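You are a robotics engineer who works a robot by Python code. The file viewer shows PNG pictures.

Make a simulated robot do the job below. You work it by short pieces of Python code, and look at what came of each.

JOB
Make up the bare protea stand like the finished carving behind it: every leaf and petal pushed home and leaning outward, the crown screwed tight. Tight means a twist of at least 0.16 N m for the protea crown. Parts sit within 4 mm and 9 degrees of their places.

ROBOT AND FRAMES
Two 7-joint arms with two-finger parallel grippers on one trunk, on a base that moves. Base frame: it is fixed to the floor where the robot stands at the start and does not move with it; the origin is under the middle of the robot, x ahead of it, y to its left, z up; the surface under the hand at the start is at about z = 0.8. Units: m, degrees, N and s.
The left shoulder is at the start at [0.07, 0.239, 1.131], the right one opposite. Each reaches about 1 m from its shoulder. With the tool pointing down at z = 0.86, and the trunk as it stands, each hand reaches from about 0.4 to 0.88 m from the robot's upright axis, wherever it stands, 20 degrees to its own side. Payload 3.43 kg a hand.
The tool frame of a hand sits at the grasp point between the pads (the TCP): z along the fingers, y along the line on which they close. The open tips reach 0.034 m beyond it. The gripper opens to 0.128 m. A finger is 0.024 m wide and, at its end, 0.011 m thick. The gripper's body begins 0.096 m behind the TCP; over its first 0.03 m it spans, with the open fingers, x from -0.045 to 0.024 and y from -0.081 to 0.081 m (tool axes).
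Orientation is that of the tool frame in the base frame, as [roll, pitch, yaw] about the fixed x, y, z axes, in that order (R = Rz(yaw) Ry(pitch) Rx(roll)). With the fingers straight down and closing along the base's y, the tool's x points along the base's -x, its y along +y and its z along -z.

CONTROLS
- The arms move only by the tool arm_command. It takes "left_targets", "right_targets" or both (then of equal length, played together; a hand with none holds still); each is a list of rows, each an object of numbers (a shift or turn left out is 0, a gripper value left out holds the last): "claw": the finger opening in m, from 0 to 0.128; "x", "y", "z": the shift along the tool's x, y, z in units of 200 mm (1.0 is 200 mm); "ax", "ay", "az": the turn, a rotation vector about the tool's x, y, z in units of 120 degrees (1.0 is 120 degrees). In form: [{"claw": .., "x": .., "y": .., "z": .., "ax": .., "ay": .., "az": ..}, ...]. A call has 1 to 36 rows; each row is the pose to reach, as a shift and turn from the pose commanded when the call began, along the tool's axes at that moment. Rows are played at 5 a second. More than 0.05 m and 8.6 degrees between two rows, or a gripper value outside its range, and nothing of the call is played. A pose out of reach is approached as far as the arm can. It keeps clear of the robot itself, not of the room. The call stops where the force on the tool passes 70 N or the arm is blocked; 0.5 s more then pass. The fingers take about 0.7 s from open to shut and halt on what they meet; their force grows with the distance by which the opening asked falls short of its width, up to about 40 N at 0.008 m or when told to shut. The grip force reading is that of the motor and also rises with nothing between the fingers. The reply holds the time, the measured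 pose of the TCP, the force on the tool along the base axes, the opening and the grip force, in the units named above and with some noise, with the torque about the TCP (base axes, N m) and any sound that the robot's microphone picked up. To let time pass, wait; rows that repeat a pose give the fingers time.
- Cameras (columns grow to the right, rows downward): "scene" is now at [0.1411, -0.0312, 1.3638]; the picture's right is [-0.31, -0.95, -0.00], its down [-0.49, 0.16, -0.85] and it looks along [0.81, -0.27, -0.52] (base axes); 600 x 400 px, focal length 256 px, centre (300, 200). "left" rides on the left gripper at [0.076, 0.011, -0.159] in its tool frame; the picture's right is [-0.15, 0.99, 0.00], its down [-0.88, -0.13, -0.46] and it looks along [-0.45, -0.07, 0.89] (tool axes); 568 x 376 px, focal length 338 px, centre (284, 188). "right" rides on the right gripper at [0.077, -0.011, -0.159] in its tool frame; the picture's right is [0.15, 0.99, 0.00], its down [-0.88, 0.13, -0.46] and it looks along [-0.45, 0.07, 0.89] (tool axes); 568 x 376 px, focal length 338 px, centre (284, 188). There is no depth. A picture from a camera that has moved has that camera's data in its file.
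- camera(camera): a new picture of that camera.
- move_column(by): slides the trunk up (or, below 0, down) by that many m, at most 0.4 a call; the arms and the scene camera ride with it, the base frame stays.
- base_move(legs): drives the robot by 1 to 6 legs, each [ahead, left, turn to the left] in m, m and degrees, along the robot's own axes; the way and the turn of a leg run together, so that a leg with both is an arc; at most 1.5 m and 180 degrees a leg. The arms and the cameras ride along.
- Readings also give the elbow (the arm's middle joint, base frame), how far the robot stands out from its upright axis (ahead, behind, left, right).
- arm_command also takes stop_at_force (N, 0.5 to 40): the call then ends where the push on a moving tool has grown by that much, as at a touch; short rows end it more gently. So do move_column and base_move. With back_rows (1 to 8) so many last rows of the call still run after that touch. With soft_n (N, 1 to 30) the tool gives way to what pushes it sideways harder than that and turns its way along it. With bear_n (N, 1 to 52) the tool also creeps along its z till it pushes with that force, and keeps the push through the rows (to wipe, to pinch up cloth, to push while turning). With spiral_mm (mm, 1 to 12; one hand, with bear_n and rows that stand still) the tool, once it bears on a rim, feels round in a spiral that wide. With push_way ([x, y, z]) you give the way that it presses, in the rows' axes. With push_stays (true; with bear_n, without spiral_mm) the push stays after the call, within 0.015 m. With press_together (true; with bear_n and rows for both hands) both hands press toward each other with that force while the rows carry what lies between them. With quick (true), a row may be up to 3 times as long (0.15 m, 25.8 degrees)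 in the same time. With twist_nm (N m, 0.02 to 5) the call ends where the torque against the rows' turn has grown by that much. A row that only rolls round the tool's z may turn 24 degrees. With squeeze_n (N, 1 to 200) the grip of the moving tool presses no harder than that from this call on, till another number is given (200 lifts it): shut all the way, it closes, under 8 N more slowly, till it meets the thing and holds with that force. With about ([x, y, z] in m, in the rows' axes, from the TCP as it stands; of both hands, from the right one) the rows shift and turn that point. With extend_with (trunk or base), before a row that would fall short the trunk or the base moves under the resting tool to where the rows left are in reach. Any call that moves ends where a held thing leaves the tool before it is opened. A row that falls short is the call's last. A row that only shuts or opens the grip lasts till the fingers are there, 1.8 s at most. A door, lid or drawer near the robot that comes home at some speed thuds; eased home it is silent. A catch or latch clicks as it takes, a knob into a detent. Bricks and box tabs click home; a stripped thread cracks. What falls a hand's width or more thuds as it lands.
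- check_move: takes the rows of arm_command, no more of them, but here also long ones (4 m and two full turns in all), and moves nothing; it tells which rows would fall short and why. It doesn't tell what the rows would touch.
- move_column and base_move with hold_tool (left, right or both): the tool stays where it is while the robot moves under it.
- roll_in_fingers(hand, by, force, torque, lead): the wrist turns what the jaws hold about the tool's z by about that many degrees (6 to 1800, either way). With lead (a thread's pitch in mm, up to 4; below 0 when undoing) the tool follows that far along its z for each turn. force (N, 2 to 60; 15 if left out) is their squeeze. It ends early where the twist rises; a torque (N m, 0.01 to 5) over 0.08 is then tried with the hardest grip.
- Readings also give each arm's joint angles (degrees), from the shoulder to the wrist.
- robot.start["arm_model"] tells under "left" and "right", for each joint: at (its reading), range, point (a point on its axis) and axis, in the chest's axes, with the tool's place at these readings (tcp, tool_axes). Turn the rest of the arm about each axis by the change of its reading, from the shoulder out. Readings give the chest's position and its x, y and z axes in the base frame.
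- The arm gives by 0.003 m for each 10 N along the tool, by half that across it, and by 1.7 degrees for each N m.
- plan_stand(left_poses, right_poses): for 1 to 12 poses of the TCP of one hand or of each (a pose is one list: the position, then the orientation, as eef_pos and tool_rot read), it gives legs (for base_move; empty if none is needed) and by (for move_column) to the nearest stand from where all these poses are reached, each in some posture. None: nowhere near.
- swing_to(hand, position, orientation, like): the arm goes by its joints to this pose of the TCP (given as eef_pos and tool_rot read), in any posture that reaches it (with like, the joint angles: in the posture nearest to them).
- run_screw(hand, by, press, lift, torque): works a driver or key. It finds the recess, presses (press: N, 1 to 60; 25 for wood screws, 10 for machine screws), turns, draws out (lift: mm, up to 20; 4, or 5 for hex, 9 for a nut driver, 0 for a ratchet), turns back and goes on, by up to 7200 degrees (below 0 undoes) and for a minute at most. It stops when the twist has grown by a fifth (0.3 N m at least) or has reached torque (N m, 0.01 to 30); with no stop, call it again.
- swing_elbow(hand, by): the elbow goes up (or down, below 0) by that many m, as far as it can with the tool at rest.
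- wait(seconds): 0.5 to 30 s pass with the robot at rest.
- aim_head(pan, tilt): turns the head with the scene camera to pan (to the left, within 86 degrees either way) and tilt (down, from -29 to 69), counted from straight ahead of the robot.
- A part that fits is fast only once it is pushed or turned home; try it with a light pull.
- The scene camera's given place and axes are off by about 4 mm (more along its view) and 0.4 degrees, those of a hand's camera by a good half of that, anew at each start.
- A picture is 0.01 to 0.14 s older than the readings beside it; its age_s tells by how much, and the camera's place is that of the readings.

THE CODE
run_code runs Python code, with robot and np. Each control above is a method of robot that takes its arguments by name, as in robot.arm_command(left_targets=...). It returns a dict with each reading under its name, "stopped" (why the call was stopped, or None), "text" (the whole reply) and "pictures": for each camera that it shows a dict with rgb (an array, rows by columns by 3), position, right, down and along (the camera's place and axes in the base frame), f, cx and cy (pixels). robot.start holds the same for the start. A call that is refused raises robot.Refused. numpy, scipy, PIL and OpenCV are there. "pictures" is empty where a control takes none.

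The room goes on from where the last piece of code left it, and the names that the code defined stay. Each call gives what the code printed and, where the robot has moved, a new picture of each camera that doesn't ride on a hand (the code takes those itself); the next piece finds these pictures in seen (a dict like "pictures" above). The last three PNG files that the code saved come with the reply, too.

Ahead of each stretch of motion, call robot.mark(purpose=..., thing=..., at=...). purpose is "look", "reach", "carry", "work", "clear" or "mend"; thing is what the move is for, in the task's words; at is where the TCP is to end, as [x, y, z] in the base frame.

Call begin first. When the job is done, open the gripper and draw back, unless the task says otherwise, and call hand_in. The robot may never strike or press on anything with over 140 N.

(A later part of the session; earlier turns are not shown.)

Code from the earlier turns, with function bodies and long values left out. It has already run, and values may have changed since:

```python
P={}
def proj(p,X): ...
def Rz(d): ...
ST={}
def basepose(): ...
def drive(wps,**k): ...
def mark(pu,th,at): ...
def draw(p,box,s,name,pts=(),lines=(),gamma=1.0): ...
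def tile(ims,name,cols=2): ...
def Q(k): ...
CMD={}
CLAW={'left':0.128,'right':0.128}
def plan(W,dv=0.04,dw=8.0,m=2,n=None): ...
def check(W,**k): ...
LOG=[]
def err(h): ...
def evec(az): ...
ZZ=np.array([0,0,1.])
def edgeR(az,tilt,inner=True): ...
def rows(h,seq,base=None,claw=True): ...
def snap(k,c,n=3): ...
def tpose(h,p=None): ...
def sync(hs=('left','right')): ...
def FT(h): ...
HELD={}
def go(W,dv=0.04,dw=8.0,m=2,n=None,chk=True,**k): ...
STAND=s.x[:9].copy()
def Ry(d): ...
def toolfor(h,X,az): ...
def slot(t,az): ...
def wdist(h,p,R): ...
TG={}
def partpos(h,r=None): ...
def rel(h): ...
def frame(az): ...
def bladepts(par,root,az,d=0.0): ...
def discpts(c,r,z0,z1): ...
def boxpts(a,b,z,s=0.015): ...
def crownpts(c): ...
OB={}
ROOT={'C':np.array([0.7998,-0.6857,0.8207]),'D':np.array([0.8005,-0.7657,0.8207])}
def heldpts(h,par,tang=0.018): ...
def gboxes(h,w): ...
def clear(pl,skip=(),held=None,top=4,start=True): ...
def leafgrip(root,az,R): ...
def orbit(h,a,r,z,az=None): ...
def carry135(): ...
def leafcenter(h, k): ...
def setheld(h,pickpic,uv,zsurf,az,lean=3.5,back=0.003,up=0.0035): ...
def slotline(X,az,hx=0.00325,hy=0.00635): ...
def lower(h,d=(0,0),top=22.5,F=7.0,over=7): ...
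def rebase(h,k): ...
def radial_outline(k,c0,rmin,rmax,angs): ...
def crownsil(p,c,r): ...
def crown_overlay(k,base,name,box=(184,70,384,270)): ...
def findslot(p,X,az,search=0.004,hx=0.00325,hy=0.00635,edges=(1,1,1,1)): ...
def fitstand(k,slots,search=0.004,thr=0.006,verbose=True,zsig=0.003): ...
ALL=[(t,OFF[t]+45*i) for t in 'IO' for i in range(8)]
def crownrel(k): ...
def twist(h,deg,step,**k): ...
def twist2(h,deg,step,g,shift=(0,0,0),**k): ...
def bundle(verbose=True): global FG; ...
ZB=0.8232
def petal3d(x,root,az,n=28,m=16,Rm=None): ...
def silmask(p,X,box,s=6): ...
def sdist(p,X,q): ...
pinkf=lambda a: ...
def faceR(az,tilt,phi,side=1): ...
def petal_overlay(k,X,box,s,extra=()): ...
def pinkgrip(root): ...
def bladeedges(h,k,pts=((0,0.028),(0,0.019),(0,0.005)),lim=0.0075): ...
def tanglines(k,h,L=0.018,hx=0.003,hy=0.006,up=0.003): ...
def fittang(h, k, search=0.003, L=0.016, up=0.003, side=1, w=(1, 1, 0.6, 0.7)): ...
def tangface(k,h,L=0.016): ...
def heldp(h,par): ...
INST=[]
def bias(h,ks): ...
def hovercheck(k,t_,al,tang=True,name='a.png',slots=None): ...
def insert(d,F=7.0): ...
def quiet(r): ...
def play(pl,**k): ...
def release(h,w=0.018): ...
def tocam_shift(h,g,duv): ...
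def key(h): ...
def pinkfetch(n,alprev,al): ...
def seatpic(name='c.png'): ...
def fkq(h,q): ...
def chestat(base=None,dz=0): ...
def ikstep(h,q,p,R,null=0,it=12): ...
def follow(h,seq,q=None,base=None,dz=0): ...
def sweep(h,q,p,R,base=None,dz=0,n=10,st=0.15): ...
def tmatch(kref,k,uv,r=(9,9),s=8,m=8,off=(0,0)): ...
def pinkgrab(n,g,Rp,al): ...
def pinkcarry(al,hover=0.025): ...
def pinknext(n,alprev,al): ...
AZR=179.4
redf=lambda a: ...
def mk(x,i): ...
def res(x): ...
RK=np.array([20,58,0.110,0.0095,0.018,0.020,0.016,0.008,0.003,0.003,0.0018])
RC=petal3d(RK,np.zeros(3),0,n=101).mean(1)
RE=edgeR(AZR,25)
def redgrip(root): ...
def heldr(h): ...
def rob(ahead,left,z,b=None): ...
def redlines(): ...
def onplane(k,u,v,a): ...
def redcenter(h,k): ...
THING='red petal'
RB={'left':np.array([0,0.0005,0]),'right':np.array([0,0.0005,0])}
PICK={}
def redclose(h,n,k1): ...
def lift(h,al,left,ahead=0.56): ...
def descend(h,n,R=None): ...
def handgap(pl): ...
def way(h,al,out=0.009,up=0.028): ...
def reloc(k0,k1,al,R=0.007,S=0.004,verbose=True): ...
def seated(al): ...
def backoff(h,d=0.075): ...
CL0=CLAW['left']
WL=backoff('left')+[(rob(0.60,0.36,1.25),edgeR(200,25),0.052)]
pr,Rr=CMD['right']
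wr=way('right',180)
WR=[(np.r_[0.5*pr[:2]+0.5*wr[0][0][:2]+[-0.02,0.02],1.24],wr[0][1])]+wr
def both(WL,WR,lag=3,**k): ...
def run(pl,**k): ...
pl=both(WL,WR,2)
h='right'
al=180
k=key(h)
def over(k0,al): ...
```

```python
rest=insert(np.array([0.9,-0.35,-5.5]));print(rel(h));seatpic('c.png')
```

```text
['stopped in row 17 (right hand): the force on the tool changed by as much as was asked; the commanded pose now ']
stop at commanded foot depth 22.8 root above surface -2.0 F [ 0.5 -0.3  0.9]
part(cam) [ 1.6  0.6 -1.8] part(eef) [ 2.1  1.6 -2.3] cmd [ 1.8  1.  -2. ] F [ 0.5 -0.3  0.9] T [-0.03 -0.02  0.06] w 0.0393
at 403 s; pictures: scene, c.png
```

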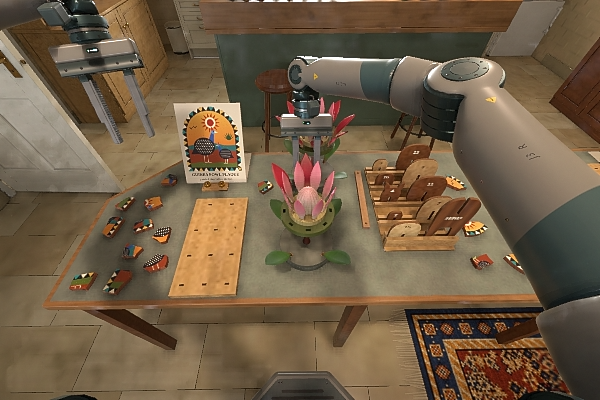

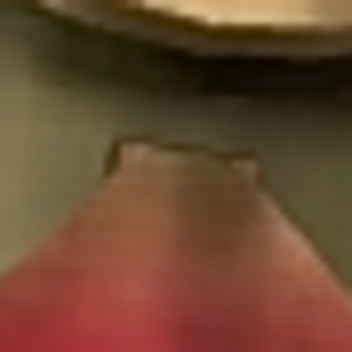

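```python
seated(al)
for n in ROOT: 
    if n in OB: print(n,ROOT[n].round(3))
print(RB, basepose())
CL0=CLAW['right'];CLAW['right']=0.052
WR=backoff('right')+[(rob(0.55,0.02,1.25),RE,0.052)];WL=[(rob(0.60,0.30,1.25),RE,0.052)]
pl=plan({'left':WL,'right':WR});print(len(pl['left']),handgap(pl),clear(pl,skip=('stand',)))
CLAW['right']=CL0
print(CMD['left'][0],rob(0.6,0.36,1.25),rob(0.55,0.02,1.25))
for l in LOG[-30:]:
    pass
```

```text
r11 [0.946 0.681 0.823]
r12 [0.947 0.746 0.823]
r13 [0.948 0.812 0.823]
r21 [0.851 0.682 0.823]
r22 [0.852 0.747 0.823]
r32 [0.757 0.748 0.823]
{'left': array([0.    , 0.0006, 0.    ]), 'right': array([0.    , 0.0008, 0.    ])} [  1.53    -0.4413 179.1   ]
9 0.142 [(4, 'r', 'O180', 'tip-', 1), (5, 'r', 'O225', 'tip+', 0), (23, 'r', 'I157', 'tip-', 0), (25, 'r', 'I202', 'tip+', 0)]
[ 0.9244 -0.7918  1.25  ] [ 0.9244 -0.7918  1.25  ] [ 0.9798 -0.4526  1.25  ]
at 403 s; pictures: none, as the robot has not moved
```

```python
release('right',0.050)
def backoff(h,d=0.075):
    p,R=CMD[h];return [(p-R[:,2]*d*0.5,R,0.050),(p-R[:,2]*d+ZZ*0.01,R,0.050)]
WR=backoff('right')+[(rob(0.55,0.02,1.25),RE,0.052)];WL=[(rob(0.60,0.36,1.25),RE,0.052)]
go({'left':WL,'right':WR});print(err('right'))
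k=key('right');snap(k,'right',3);draw(Q(k),(0,0,568,376),2,'b.png')
print(ST['stands_out'] if 'stands_out' in ST else [x for x in ST])
```

```text
err mm [-0.2  1.7  0.5] deg [ 0.27 -0.    0.13]
['stopped', 'text', 'taken', 'time', 'left_eef_pos', 'left_tool_rot', 'left_force', 'left_wrist_torque', 'left_grip_width', 'left_grasp_force', 'left_joint angles', 'left_elbow', 'right_eef_pos', 'right_tool_rot', 'right_force', 'right_wrist_torque', 'right_grip_width', 'right_grasp_force', 'right_joint angles', 'right_elbow', 'trunk travel left (down, up)', 'robot x, y, heading', 'stands out', 'chest position', 'chest axes', 'head pan, tilt', 'arm_model', "left joints allow a turn about the tool's z of", "right joints allow a turn about the tool's z of", 'left_mean force', 'right_mean force', 'left hand out of reach, approached as far as the arm can', 'stopped in row 7 (left hand)', 'stopped in row 8 (left hand)', 'stopped in row 18 (right hand)', 'stopped in row 6 (right hand)', 'stopped in row 16 (left hand)', 'stopped in row 17 (left hand)', 'stopped in row 13 (left hand)', 'fingers rolled', 'strokes', 'stopped in row 4 (left hand)', 'stopped in row 15 (left hand)', 'stopped in row 17 (right hand)']
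at 406 s; pictures: scene, b.png
```

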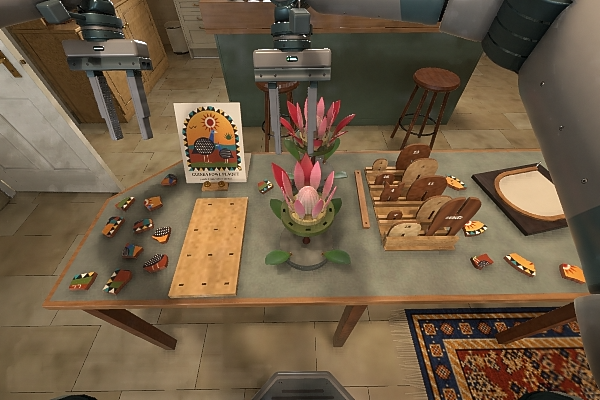

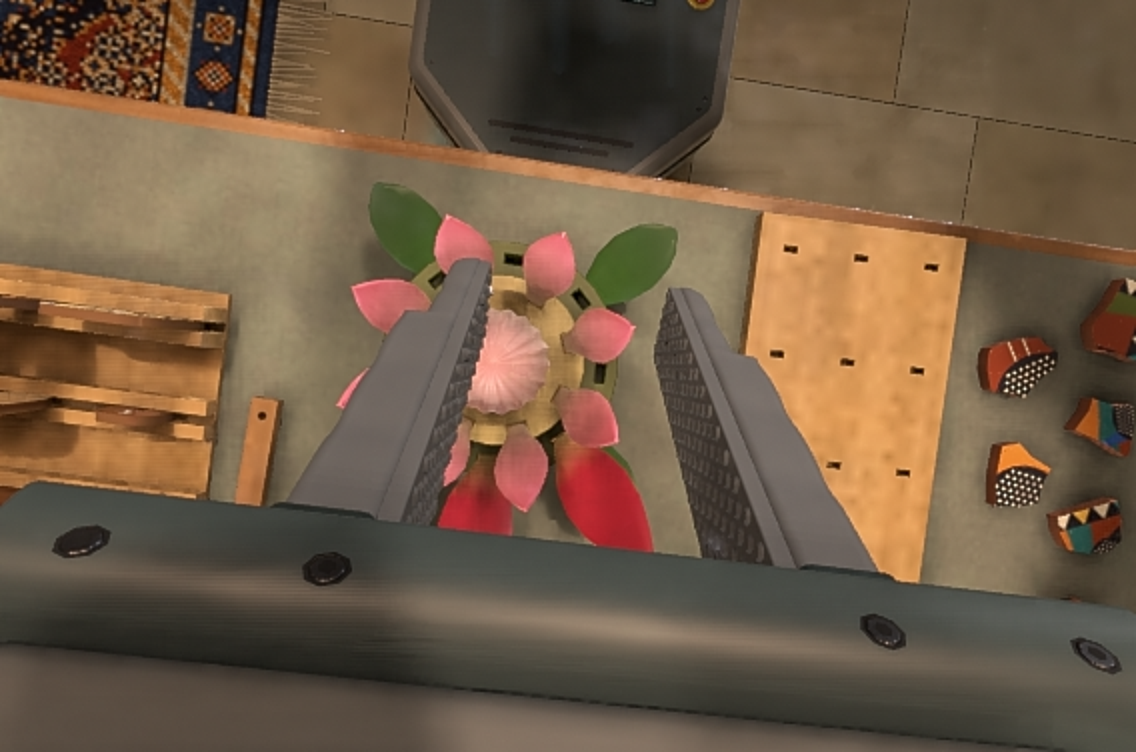

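```python
mark('reach',THING,redgrip(ROOT['r13']))
r=drive([(1.55,0.70,180),(1.39,0.90,180)]);print(r['stopped'],basepose());sync(['left','right'])
for h_ in('left','right'):
    k=key(h_);snap(k,h_,4);print(k,CMD[h_][0].round(3))
for t_ in(25,18,15,12):
    R=edgeR(AZR,t_);pl=plan({'right':descend('right','r13',R)});print(t_,clear(pl,skip=('rboard',)))
pl=plan({'left':descend('left','r32')});print(clear(pl,skip=('rboard',)),wdist('left',*pl['left'][-1][:2]))
draw(Q(k),(0,0,568,376),2,'b.png',pts=[ROOT[n] for n in ROOT])
```

```text
None [  1.4049   0.8791 179.4   ]
l96 [0.8   0.525 1.253]
r97 [0.853 0.866 1.252]
25 [(5, 'r', 'r13', 'tip+', 12), (7, 'r', 'r12', 'fin+', 12), (7, 'r', 'skel', 'fin-', 11), (69, 'r', 'r22', 'fin+', 11)]
18 [(5, 'r', 'r13', 'tip+', 12), (7, 'r', 'r12', 'fin+', 12), (13, 'r', 'skel', 'fin-', 11), (70, 'r', 'r11', 'fin+', 12)]
15 [(5, 'r', 'r13', 'tip+', 12), (7, 'r', 'r12', 'fin+', 12), (16, 'r', 'skel', 'fin-', 11), (70, 'r', 'r22', 'tip+', 11)]
12 [(5, 'r', 'r13', 'tip+', 12), (7, 'r', 'r12', 'fin+', 12), (19, 'r', 'skel', 'fin-', 11), (69, 'r', 'r22', 'tip+', 12)]
[(5, 'l', 'r32', 'tip+', 14), (56, 'l', 'card', 'body', 13), (56, 'l', 'r21', 'fin+', 14), (56, 'l', 'r22', 'tip+', 14)] 0.7540505445049188
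at 414 s; pictures: scene, b.png
```

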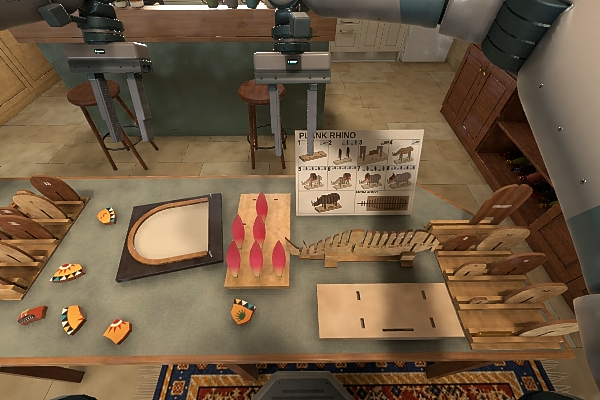

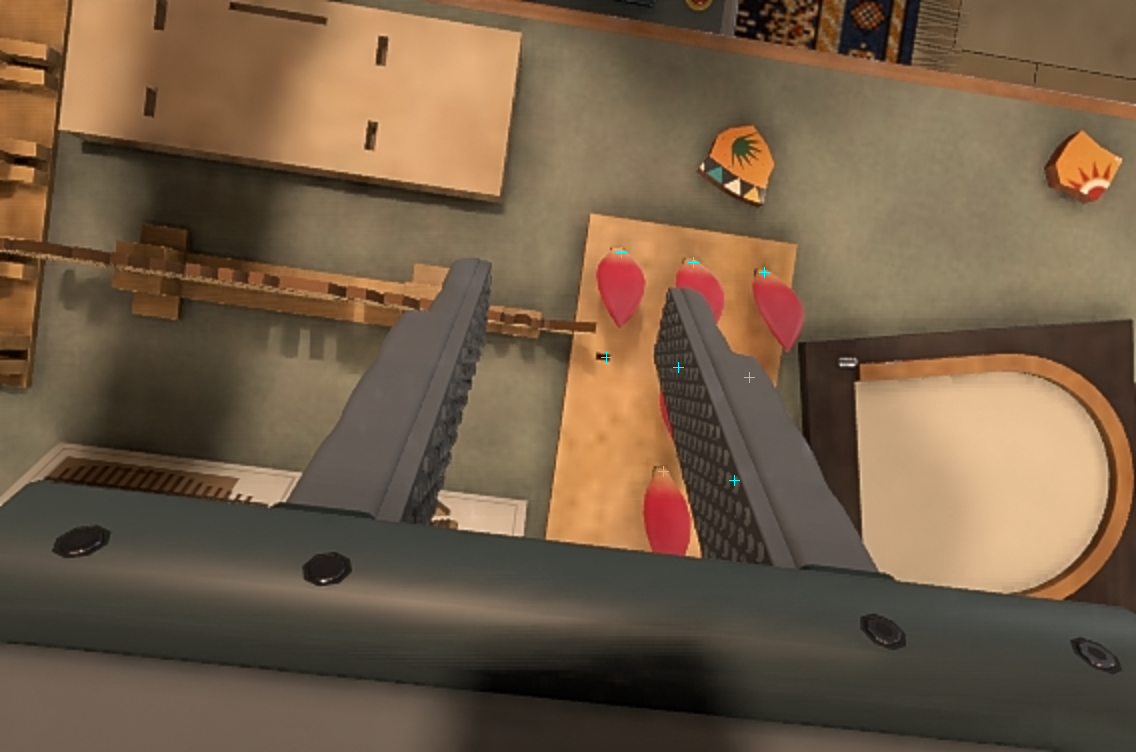

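```python
def redfit(k,n,search=0.006):
    p=Q(k);X=petal3d(RK,ROOT[n],AZR,n=30,m=10,Rm=np.eye(3)) if False else OB[n]
    uv=proj(p,X);c=uv.mean(0);box=np.array([c[0]-32,c[1]-36,c[0]+32,c[1]+36]).astype(int)
    return box
ims=[]
for n in('r13','r12','r11','r32'):
    b=redfit('r97',n);X=OB[n].reshape(-1,8,3) if len(OB[n])%8==0 else None
    print(n,OB[n].shape)
    ims.append(draw(Q('r97'),tuple(b),7,None,pts=[ROOT[n]],lines=[slotline(ROOT[n]+ZZ*0.0035,AZR,0.003,0.006)]))
tile(ims,'a.png',cols=4)
draw(Q('l96'),(0,0,568,376),2,'b.png',pts=[ROOT[n] for n in ROOT])
```

```text
r13 (160, 3)
r12 (160, 3)
r11 (160, 3)
r32 (160, 3)
at 414 s; pictures: a.png, b.png
```

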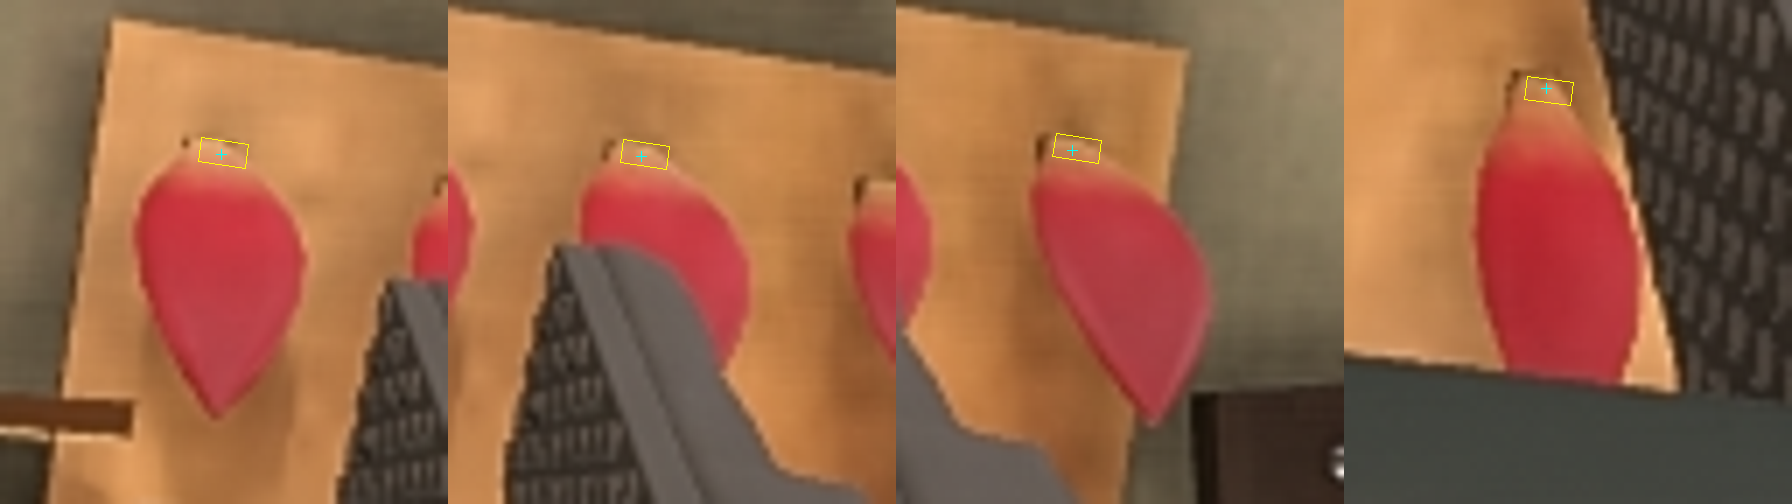

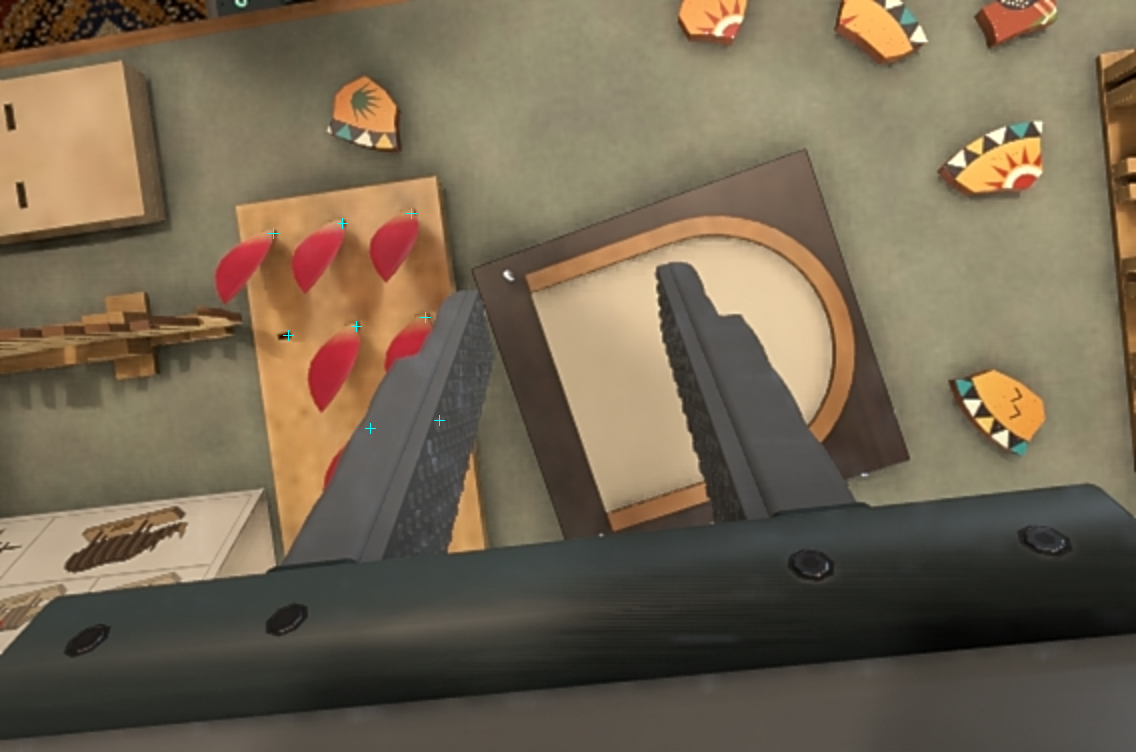

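```python
R18=edgeR(AZR,18);sv=dict(HELD)
g=ROOT['r13']+Rz(AZR)@RC[48]-R18[:,2]*0.016
HELD['right']=dict(g=R18.T@(ROOT['r13']-g),Rg=R18.T@Rz(AZR)@Ry(2.2))
X,az=slot('O',135)
pl={'right':[(*toolfor('right',X+evec(az)*o+ZZ*u,az),w) for o,u,w in((0.025,0.105,0.04),(0.017,0.066,0.04),(0.009,0.028,0.04),(0,0.022,0.04),(0,0.01,0.04),(0,0,0.04),(0,0,0.05))]}
for s in pl['right']: print(clear({'right':[s]},skip=('stand',),held={'right':heldr('right')},start=False))
HELD.update(sv)
```

```text
[(23, 'r', 'I112', 'part', 0), (25, 'r', 'I157', 'part', 0), (55, 'r', 'O180', 'part', 0), (63, 'r', 'I67', 'part', 0)]
[(19, 'r', 'I112', 'part', 0), (20, 'r', 'I157', 'part', 0), (39, 'r', 'O180', 'part', 0), (47, 'r', 'crownS', 'part', 0)]
[(21, 'r', 'O180', 'tip+', 0), (22, 'r', 'I112', 'part', 0), (23, 'r', 'I157', 'tip+', 0), (38, 'r', 'crownS', 'part', 0)]
[(16, 'r', 'I112', 'part', 0), (16, 'r', 'I157', 'tip+', 0), (18, 'r', 'O180', 'tip+', 0), (30, 'r', 'crownS', 'part', 0)]
[(14, 'r', 'O180', 'tip+', 0), (19, 'r', 'I112', 'tip-', 0), (19, 'r', 'I157', 'tip+', 0), (32, 'r', 'crownS', 'part', 0)]
[(12, 'r', 'O180', 'tip+', 0), (21, 'r', 'I112', 'fin-', 0), (22, 'r', 'I157', 'fin+', 0), (34, 'r', 'crownS', 'part', 0)]
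[(8, 'r', 'O180', 'tip+', 0), (23, 'r', 'I112', 'tip-', 0), (23, 'r', 'I157', 'fin+', 0), (34, 'r', 'crownS', 'part', 0)]
at 414 s; pictures: none, as the robot has not moved
```

```python
RB['right']=RB['right']+[0,0.0018,0];RB['left']=RB['left']+[0,0.0018,0]
h='right';W={h:descend(h,'r13',R18)};pl=plan(W);print(clear(pl,skip=('rboard',)))
pl['left']=[(*CMD['left'],0.052)]*len(pl[h]);print(handgap(pl))
mark('reach',THING,W[h][-1][0]);r=go(W);print(err(h),FT(h)[0].round(1))
k1=key(h);snap(k1,h,5);print(k1,(redcenter(h,k1)*1000).round(1));draw(Q(k1),(0,0,568,376),2,'b.png',pts=[ROOT['r13']])
```

```text
[(3, 'r', 'r13', 'tip+', 12), (9, 'r', 'r12', 'fin+', 12), (14, 'r', 'skel', 'fin-', 11), (70, 'r', 'r22', 'tip+', 11)]
0.179
err mm [-2.3  0.5 -3.5] deg [-0.19  0.    0.24] [-0.4  0.5 -0.4]
r98 [[-19.7  22.1]
 [-19.7  21.7]
 [-19.2  20.9]]
at 418 s; pictures: scene, b.png
```

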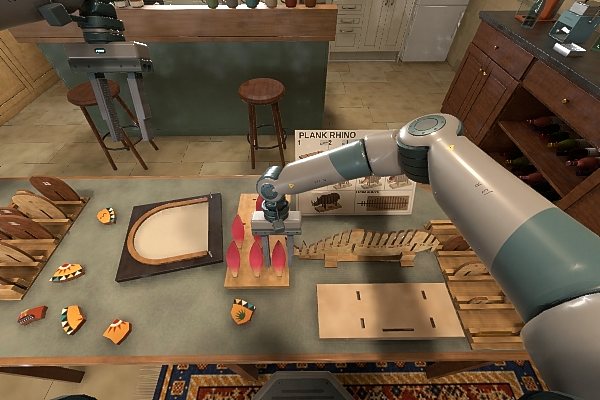

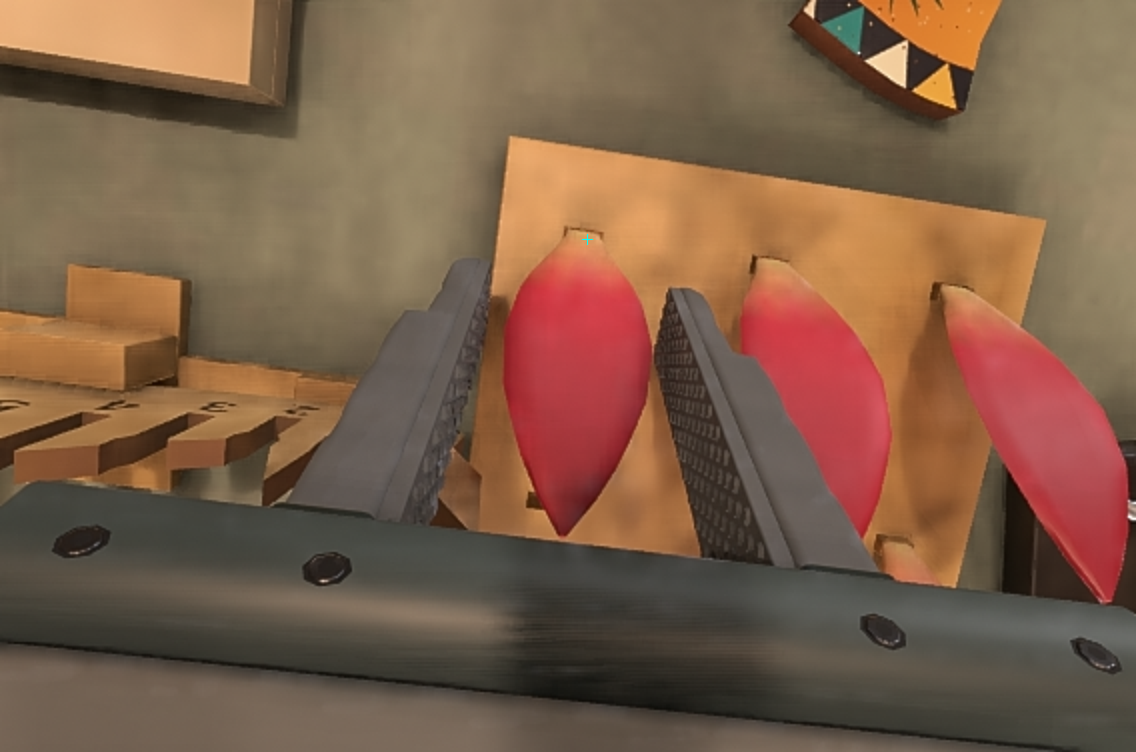

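```python
kR=redclose('right','r13',k1)
u,v=proj(Q(kR),ROOT['r13']).astype(int);draw(Q(kR),(u-24,v-20,u+24,v+20),16,'a.png',gamma=.9);print(kR,u-24,v-20)
WR=lift('right',135,-0.17,0.555);WL=descend('left','r32')
for lag in(0,-2,-4,-6):
    pl=both(WL,WR,lag);print(lag,len(pl['left']),handgap(pl),clear(pl,skip=('rboard',),held={'right':heldr('right')}))
```

```text
right r13 dy 1.0 width 41.1
w 0.0397 [ 0.4 -0.1  1.1]
r99 269 101
0 14 0.12 [(4, 'l', 'r32', 'tip+', 14), (14, 'r', 'r12', 'fin+', 0), (14, 'r', 'skel', 'fin-', 0), (55, 'l', 'card', 'body', 13)]
-2 16 0.169 [(4, 'l', 'r32', 'tip+', 16), (14, 'r', 'r12', 'fin+', 0), (14, 'r', 'skel', 'fin-', 0), (55, 'l', 'card', 'body', 15)]
-4 18 0.198 [(4, 'l', 'r32', 'tip+', 18), (14, 'r', 'r12', 'fin+', 0), (14, 'r', 'skel', 'fin-', 0), (55, 'l', 'card', 'body', 17)]
-6 20 0.198 [(4, 'l', 'r32', 'tip+', 20), (14, 'r', 'r12', 'fin+', 0), (14, 'r', 'skel', 'fin-', 0), (55, 'l', 'card', 'body', 19)]
at 419 s; pictures: scene, a.png
```

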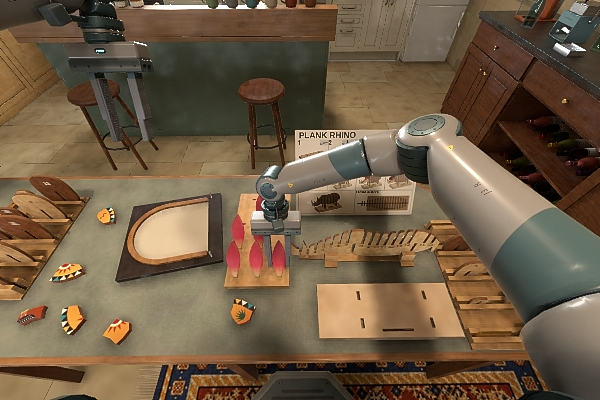

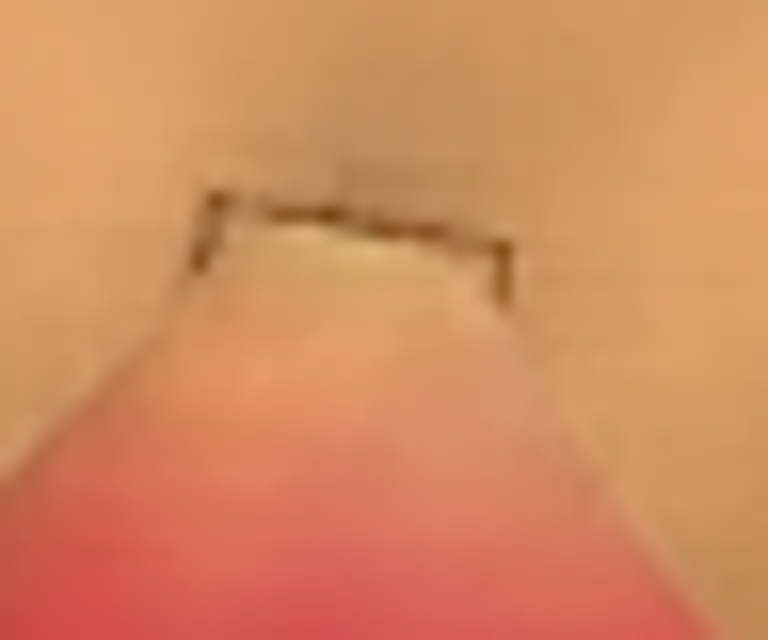

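```python
setheld('right',kR,(291.6,114.7),ZB,AZR,lean=2.2,back=0.0031,up=0.0);print((PICK['right']['g']*1000).round(1),(HELD['right']['g']*1000).round(1))
WR=lift('right',135,-0.17,0.555);pl=both(WL,WR,-2)
mark('reach',THING,WL[-1][0]);r=run(pl);print(err('left'),FT('left')[0].round(1),ST['right_grip_width'])
h='left';k1=key(h);snap(k1,h,5);print(k1,(redcenter(h,k1)*1000).round(1));draw(Q(k1),(0,0,568,376),2,'b.png',pts=[ROOT['r32']])
```

```text
[12.3  2.1 69.5] [12.5  0.5 70.7]
err mm [ 0.4  0.  -1.7] deg [-0.09 -0.1   0.26] [-0.5  0.4  0.8] 0.0397
l100 [[-19.7  20.8]
 [-18.7  20.1]
 [-17.7  19.5]]
at 424 s; pictures: scene, b.png
```

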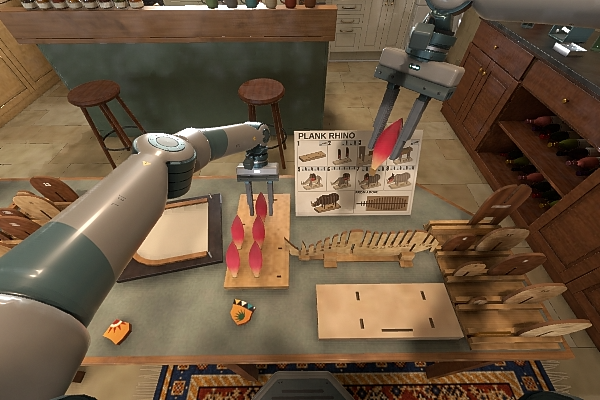

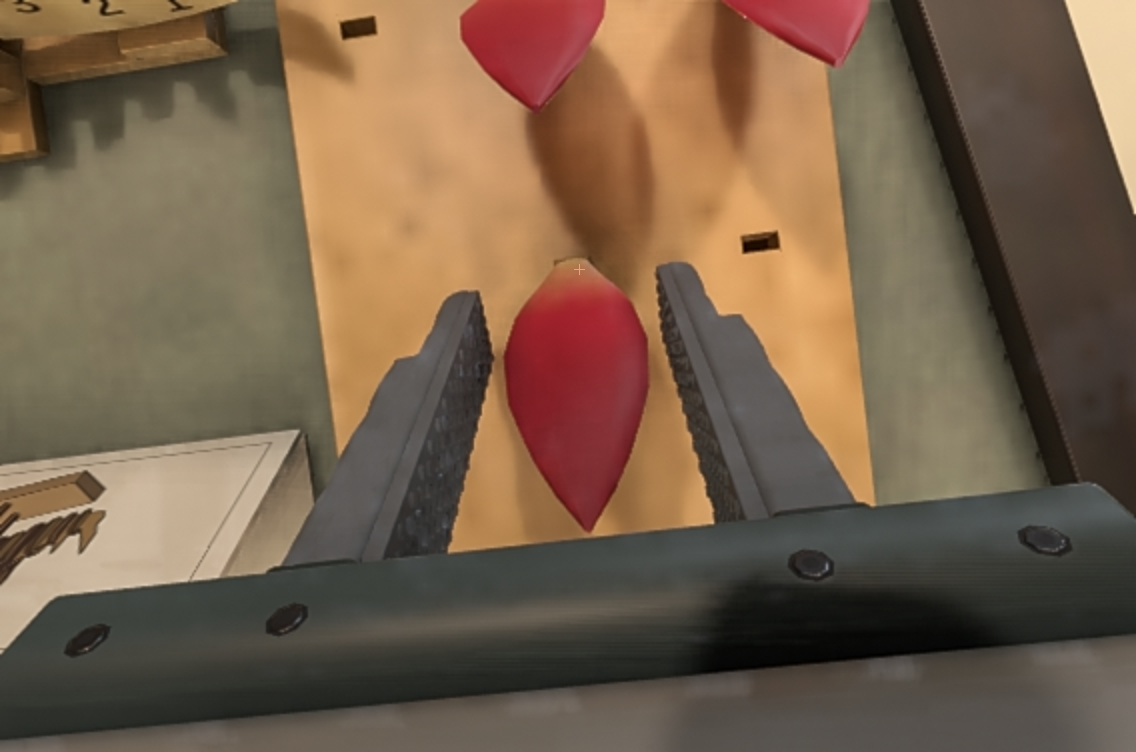

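```python
kL=redclose('left','r32',k1)
u,v=proj(Q(kL),ROOT['r32']).astype(int);draw(Q(kL),(u-24,v-20,u+24,v+20),16,'a.png',gamma=.9);print(kL,u-24,v-20)
WL=lift('left',270,0.13,0.57);pl=plan({'left':WL});print(clear(pl,skip=('rboard',),held={'left':heldr('left')}));check({'left':WL})
pl['right']=[(*CMD['right'],0.04)]*len(pl['left']);print(handgap(pl))
```

```text
left r32 dy 0.7 width 38.8
w 0.0393 [ 0.   0.  -0.5]
l101 262 113
[(20, 'l', 'r22', 'part', 4), (50, 'l', 'r21', 'tip+', 2), (56, 'l', 'card', 'body', 0), (114, 'l', 'r12', 'part', 5)]
16 every row is in reach
0.211
at 425 s; pictures: scene, a.png
```

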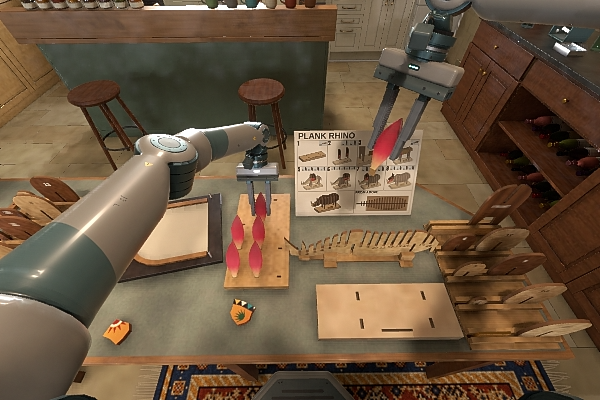

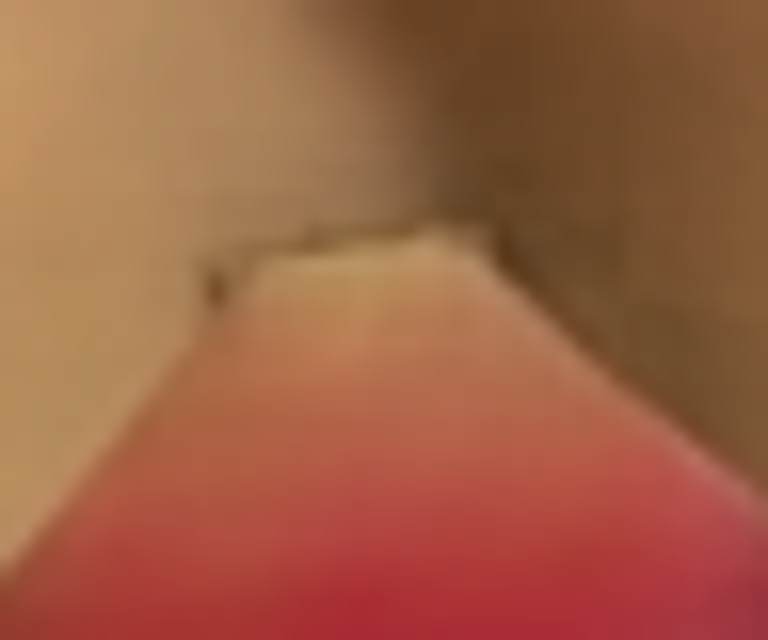

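```python
setheld('left',kL,(284.3,128.3),ZB,AZR,lean=2.2);print((HELD['left']['g']*1000).round(1))
WL=lift('left',270,0.13,0.57);mark('carry',THING,toolfor('left',*slot('O',270))[0]);go({'left':WL})
print(ST['stands out'])
r=drive([(1.55,0.70,180),(1.54,-0.42,180)]);print(r['stopped'],basepose());sync(['left','right'])
kl=key('left');snap(kl,'left',5);kr=key('right');snap(kr,'right',5)
Ls=[slotline(*slot(a,b)) for a,b in ALL if (a,b) not in INST]
tile([draw(Q(kl),(0,0,568,376),1.6,None,lines=Ls),draw(Q(kr),(0,0,568,376),1.6,None,lines=Ls)],'b.png')
ims=[]
for h_,k in (('left',kl),('right',kr)):
    u,v=proj(Q(k),partpos(h_,tpose(h_,P[k]))).astype(int)
    ims.append(draw(Q(k),(u-22,v-24,u+22,v+20),12,None,gamma=.8,lines=tangface(k,h_)))
tile(ims,'a.png');print(CMD['left'][0],CMD['right'][0],ST['left_grip_width'],ST['right_grip_width'])
```

```text
[ 3.3 -0.2 70.6]
[0.662, 0.299, 0.58, 0.567]
None [  1.5363  -0.4222 180.1   ]
[ 0.9683 -0.5474  1.2474] [ 0.98   -0.2482  1.2463] 0.0393 0.0397
at 437 s; pictures: scene, b.png, a.png
```

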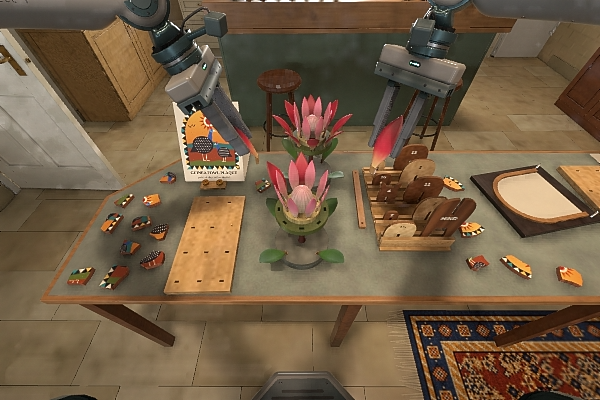

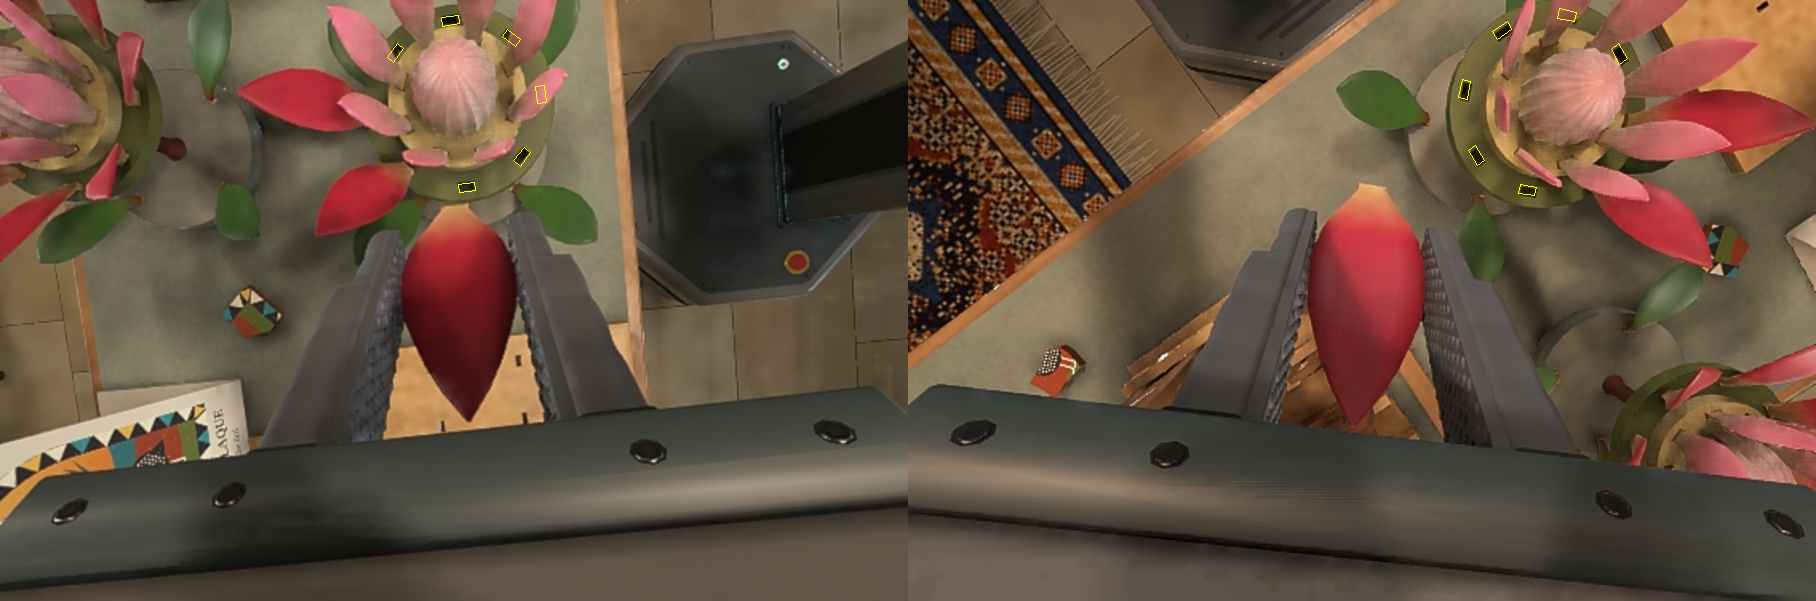

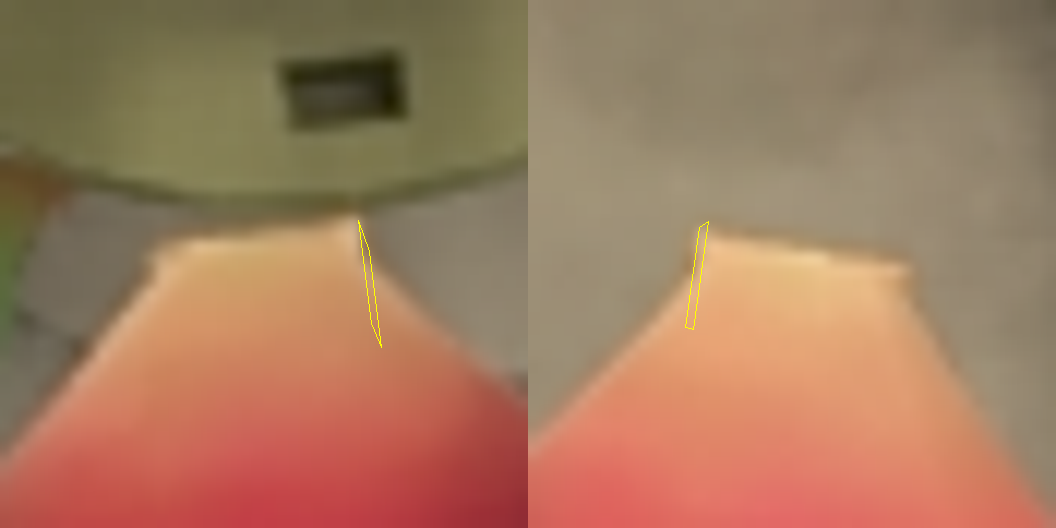

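```python
h='left';al=270;TG[h]=slot('O',al)
W={h:way(h,al,out=0.010)};pl=plan(W);c=clear(pl,skip=('stand',),held={h:heldr(h)});print(len(pl[h]),c);assert c[0][0]>12
mark('carry',THING,W[h][-1][0]);go(W);print(err(h),FT(h)[0].round(1))
k=key(h);d=hovercheck(k,'O',al,tang=False)
```

```text
6 [(22, 'l', 'I247', 'part', 4), (22, 'l', 'I292', 'part', 4), (25, 'l', 'O225', 'tip-', 6), (39, 'l', 'crownS', 'part', 6)]
err mm [-1.6 -3.   0. ] deg [ 0.28  0.12 -0.14] [ 0.7  0.3 -0.5]
l104 dxyz mm [-1.52 -0.4   0.81] dyaw 0.64 n 2 / 2 rms 0.04
slot - tang foot (rad,tan,up) [-11.42   0.08 -11.89] part rot [-0.2  0.3 -0.8]
at 439 s; pictures: scene, a.png
```

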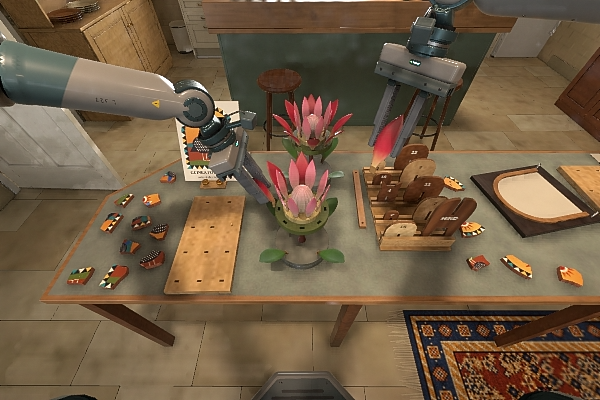

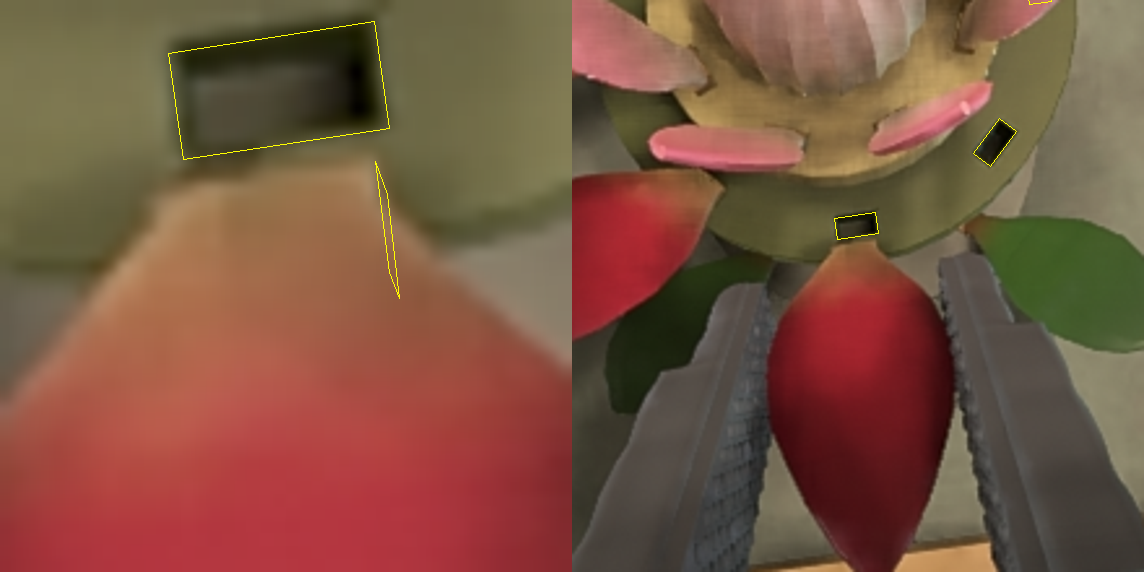

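```python
d=over(k,al)
```

```text
err mm [ 0.7  0.4 -1.3] deg [-0.22  0.13  0.22]
202.5 [0.8 0.7] 0.8
247.5 [0.8 0.8] 0.76
292.5 [0.9 1. ] 0.62
337.5 [0.8 0.9] 0.73
l105 d [ 0.9   0.39 -4.14]
at 440 s; pictures: scene, a.png
```

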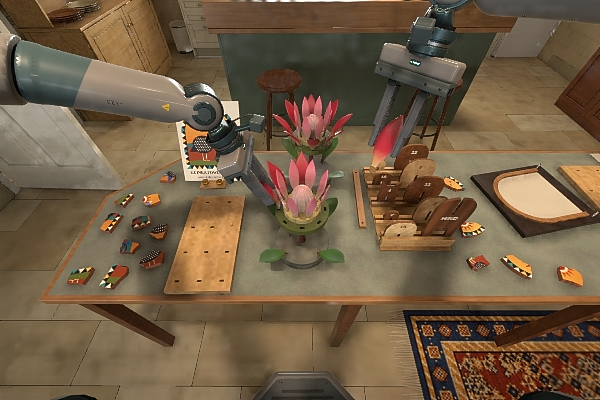

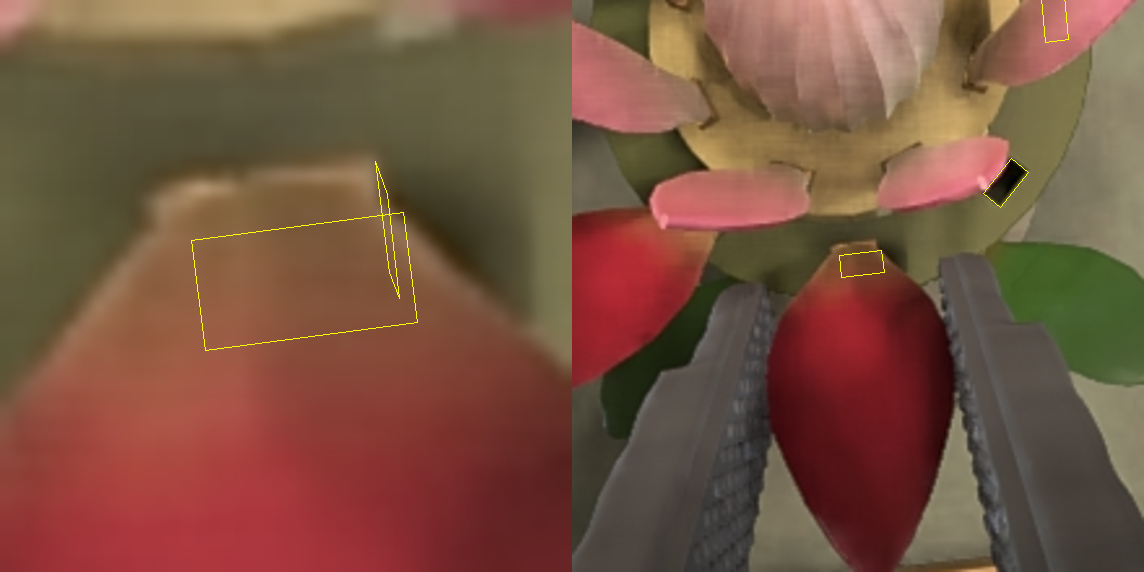

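```python
rest=insert(np.array([0.8,0.4,-4.7]));print(rel(h));seatpic('c.png')
```

```text
['stopped in row 17 (left hand): the force on the tool changed by as much as was asked; the commanded pose now l']
stop at commanded foot depth 24.0 root above surface -1.8 F [-0.1 -0.7  0.6]
part(cam) [ 1.2 -1.4 -1.8] part(eef) [-0.1 -2.  -2. ] cmd [ 0.7 -1.6 -1.8] F [-0.1 -0.7  0.6] T [0.03 0.   0.03] w 0.0393
at 444 s; pictures: scene, c.png
```

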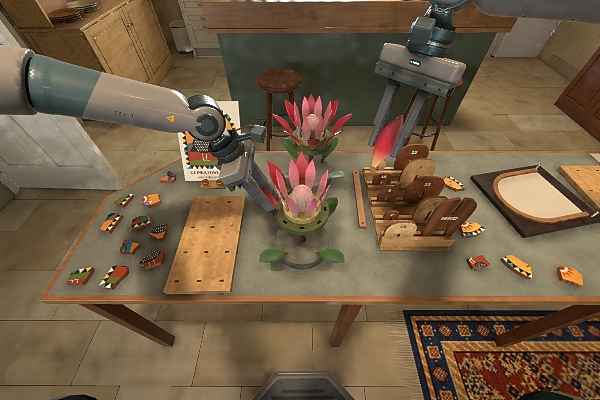

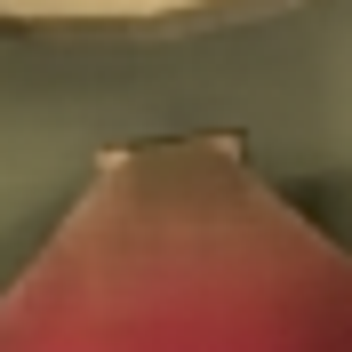

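```python
seated(al)
CL0=CLAW['left'];CLAW['left']=0.05
WL=backoff('left')+[(rob(0.58,0.30,1.25),RE,0.052)]
WR=way('right',135,out=0.008)
pl=both(WL,WR,2);c=clear(pl,skip=('stand',),held={'right':heldr('right')},top=6);hg=handgap(pl);print(len(pl['left']),hg,c);CLAW['left']=CL0
assert hg>0.06 and c[0][0]>=3 and min(x[0] for x in c if x[1]=='r')>12
release('left',0.05);pl=both(WL,WR,2)
h='right';al=135;TG[h]=slot('O',al);mark('carry',THING,WR[-1][0]);run(pl);print(err(h),FT(h)[0].round(1))
k=key(h);d=hovercheck(k,'O',al,tang=False);print(k)
```

```text
16 0.177 [(4, 'l', 'O270', 'tip+', 1), (9, 'l', 'O225', 'tip-', 0), (19, 'r', 'I157', 'part', 8), (20, 'r', 'I112', 'part', 8), (22, 'r', 'O180', 'tip+', 10), (24, 'l', 'I292', 'tip+', 0)]
err mm [ 0.5 -0.8  2.8] deg [0.16 0.15 0.05] [ 0.2 -0.2 -0.7]
r107 dxyz mm [ 0.56 -0.64  0.01] dyaw 0.0 n 1 / 1 rms 0.0
slot - tang foot (rad,tan,up) [ -7.13   0.84 -16.05] part rot [ 0.  -0.2  0.1]
r107
at 449 s; pictures: scene, a.png
```

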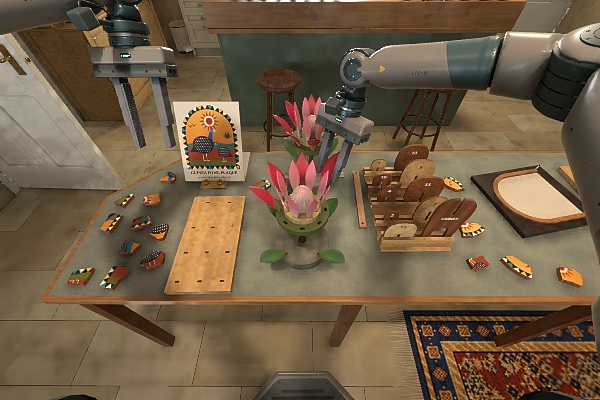

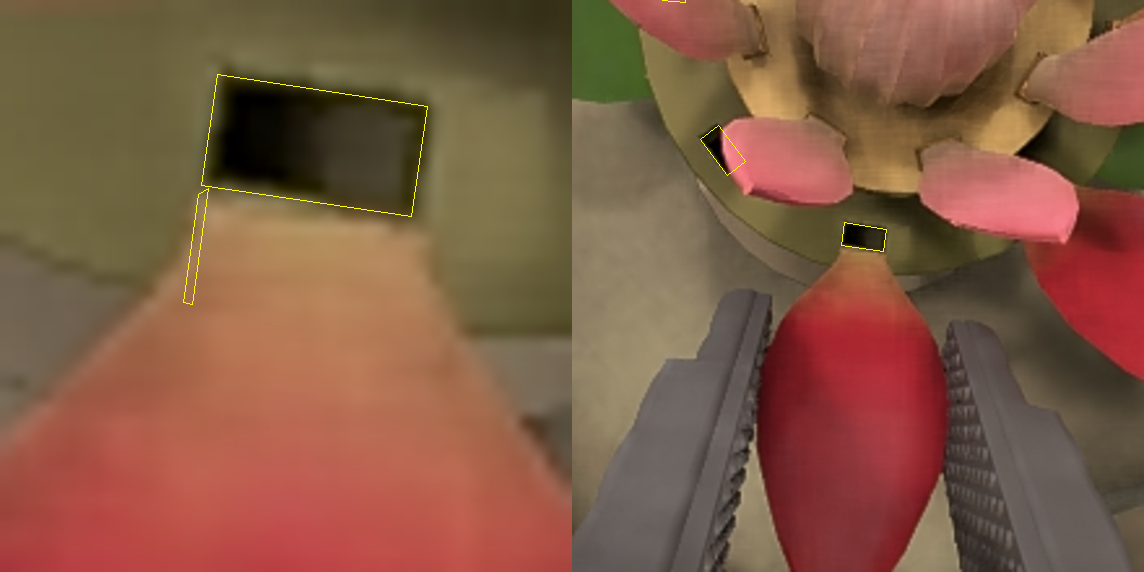

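```python
d=over(k,al)
```

```text
err mm [ 0.4  1.5 -3.7] deg [0.16 0.15 0.05]
67.5 [0.1 0.3] 0.83
112.5 [-0.1  0.3] 0.83
157.5 [-0.2 -0.1] 0.82
202.5 [ 0.  -0.4] 0.83
r108 d [-0.53  0.75 -2.44]
at 450 s; pictures: scene, a.png
```

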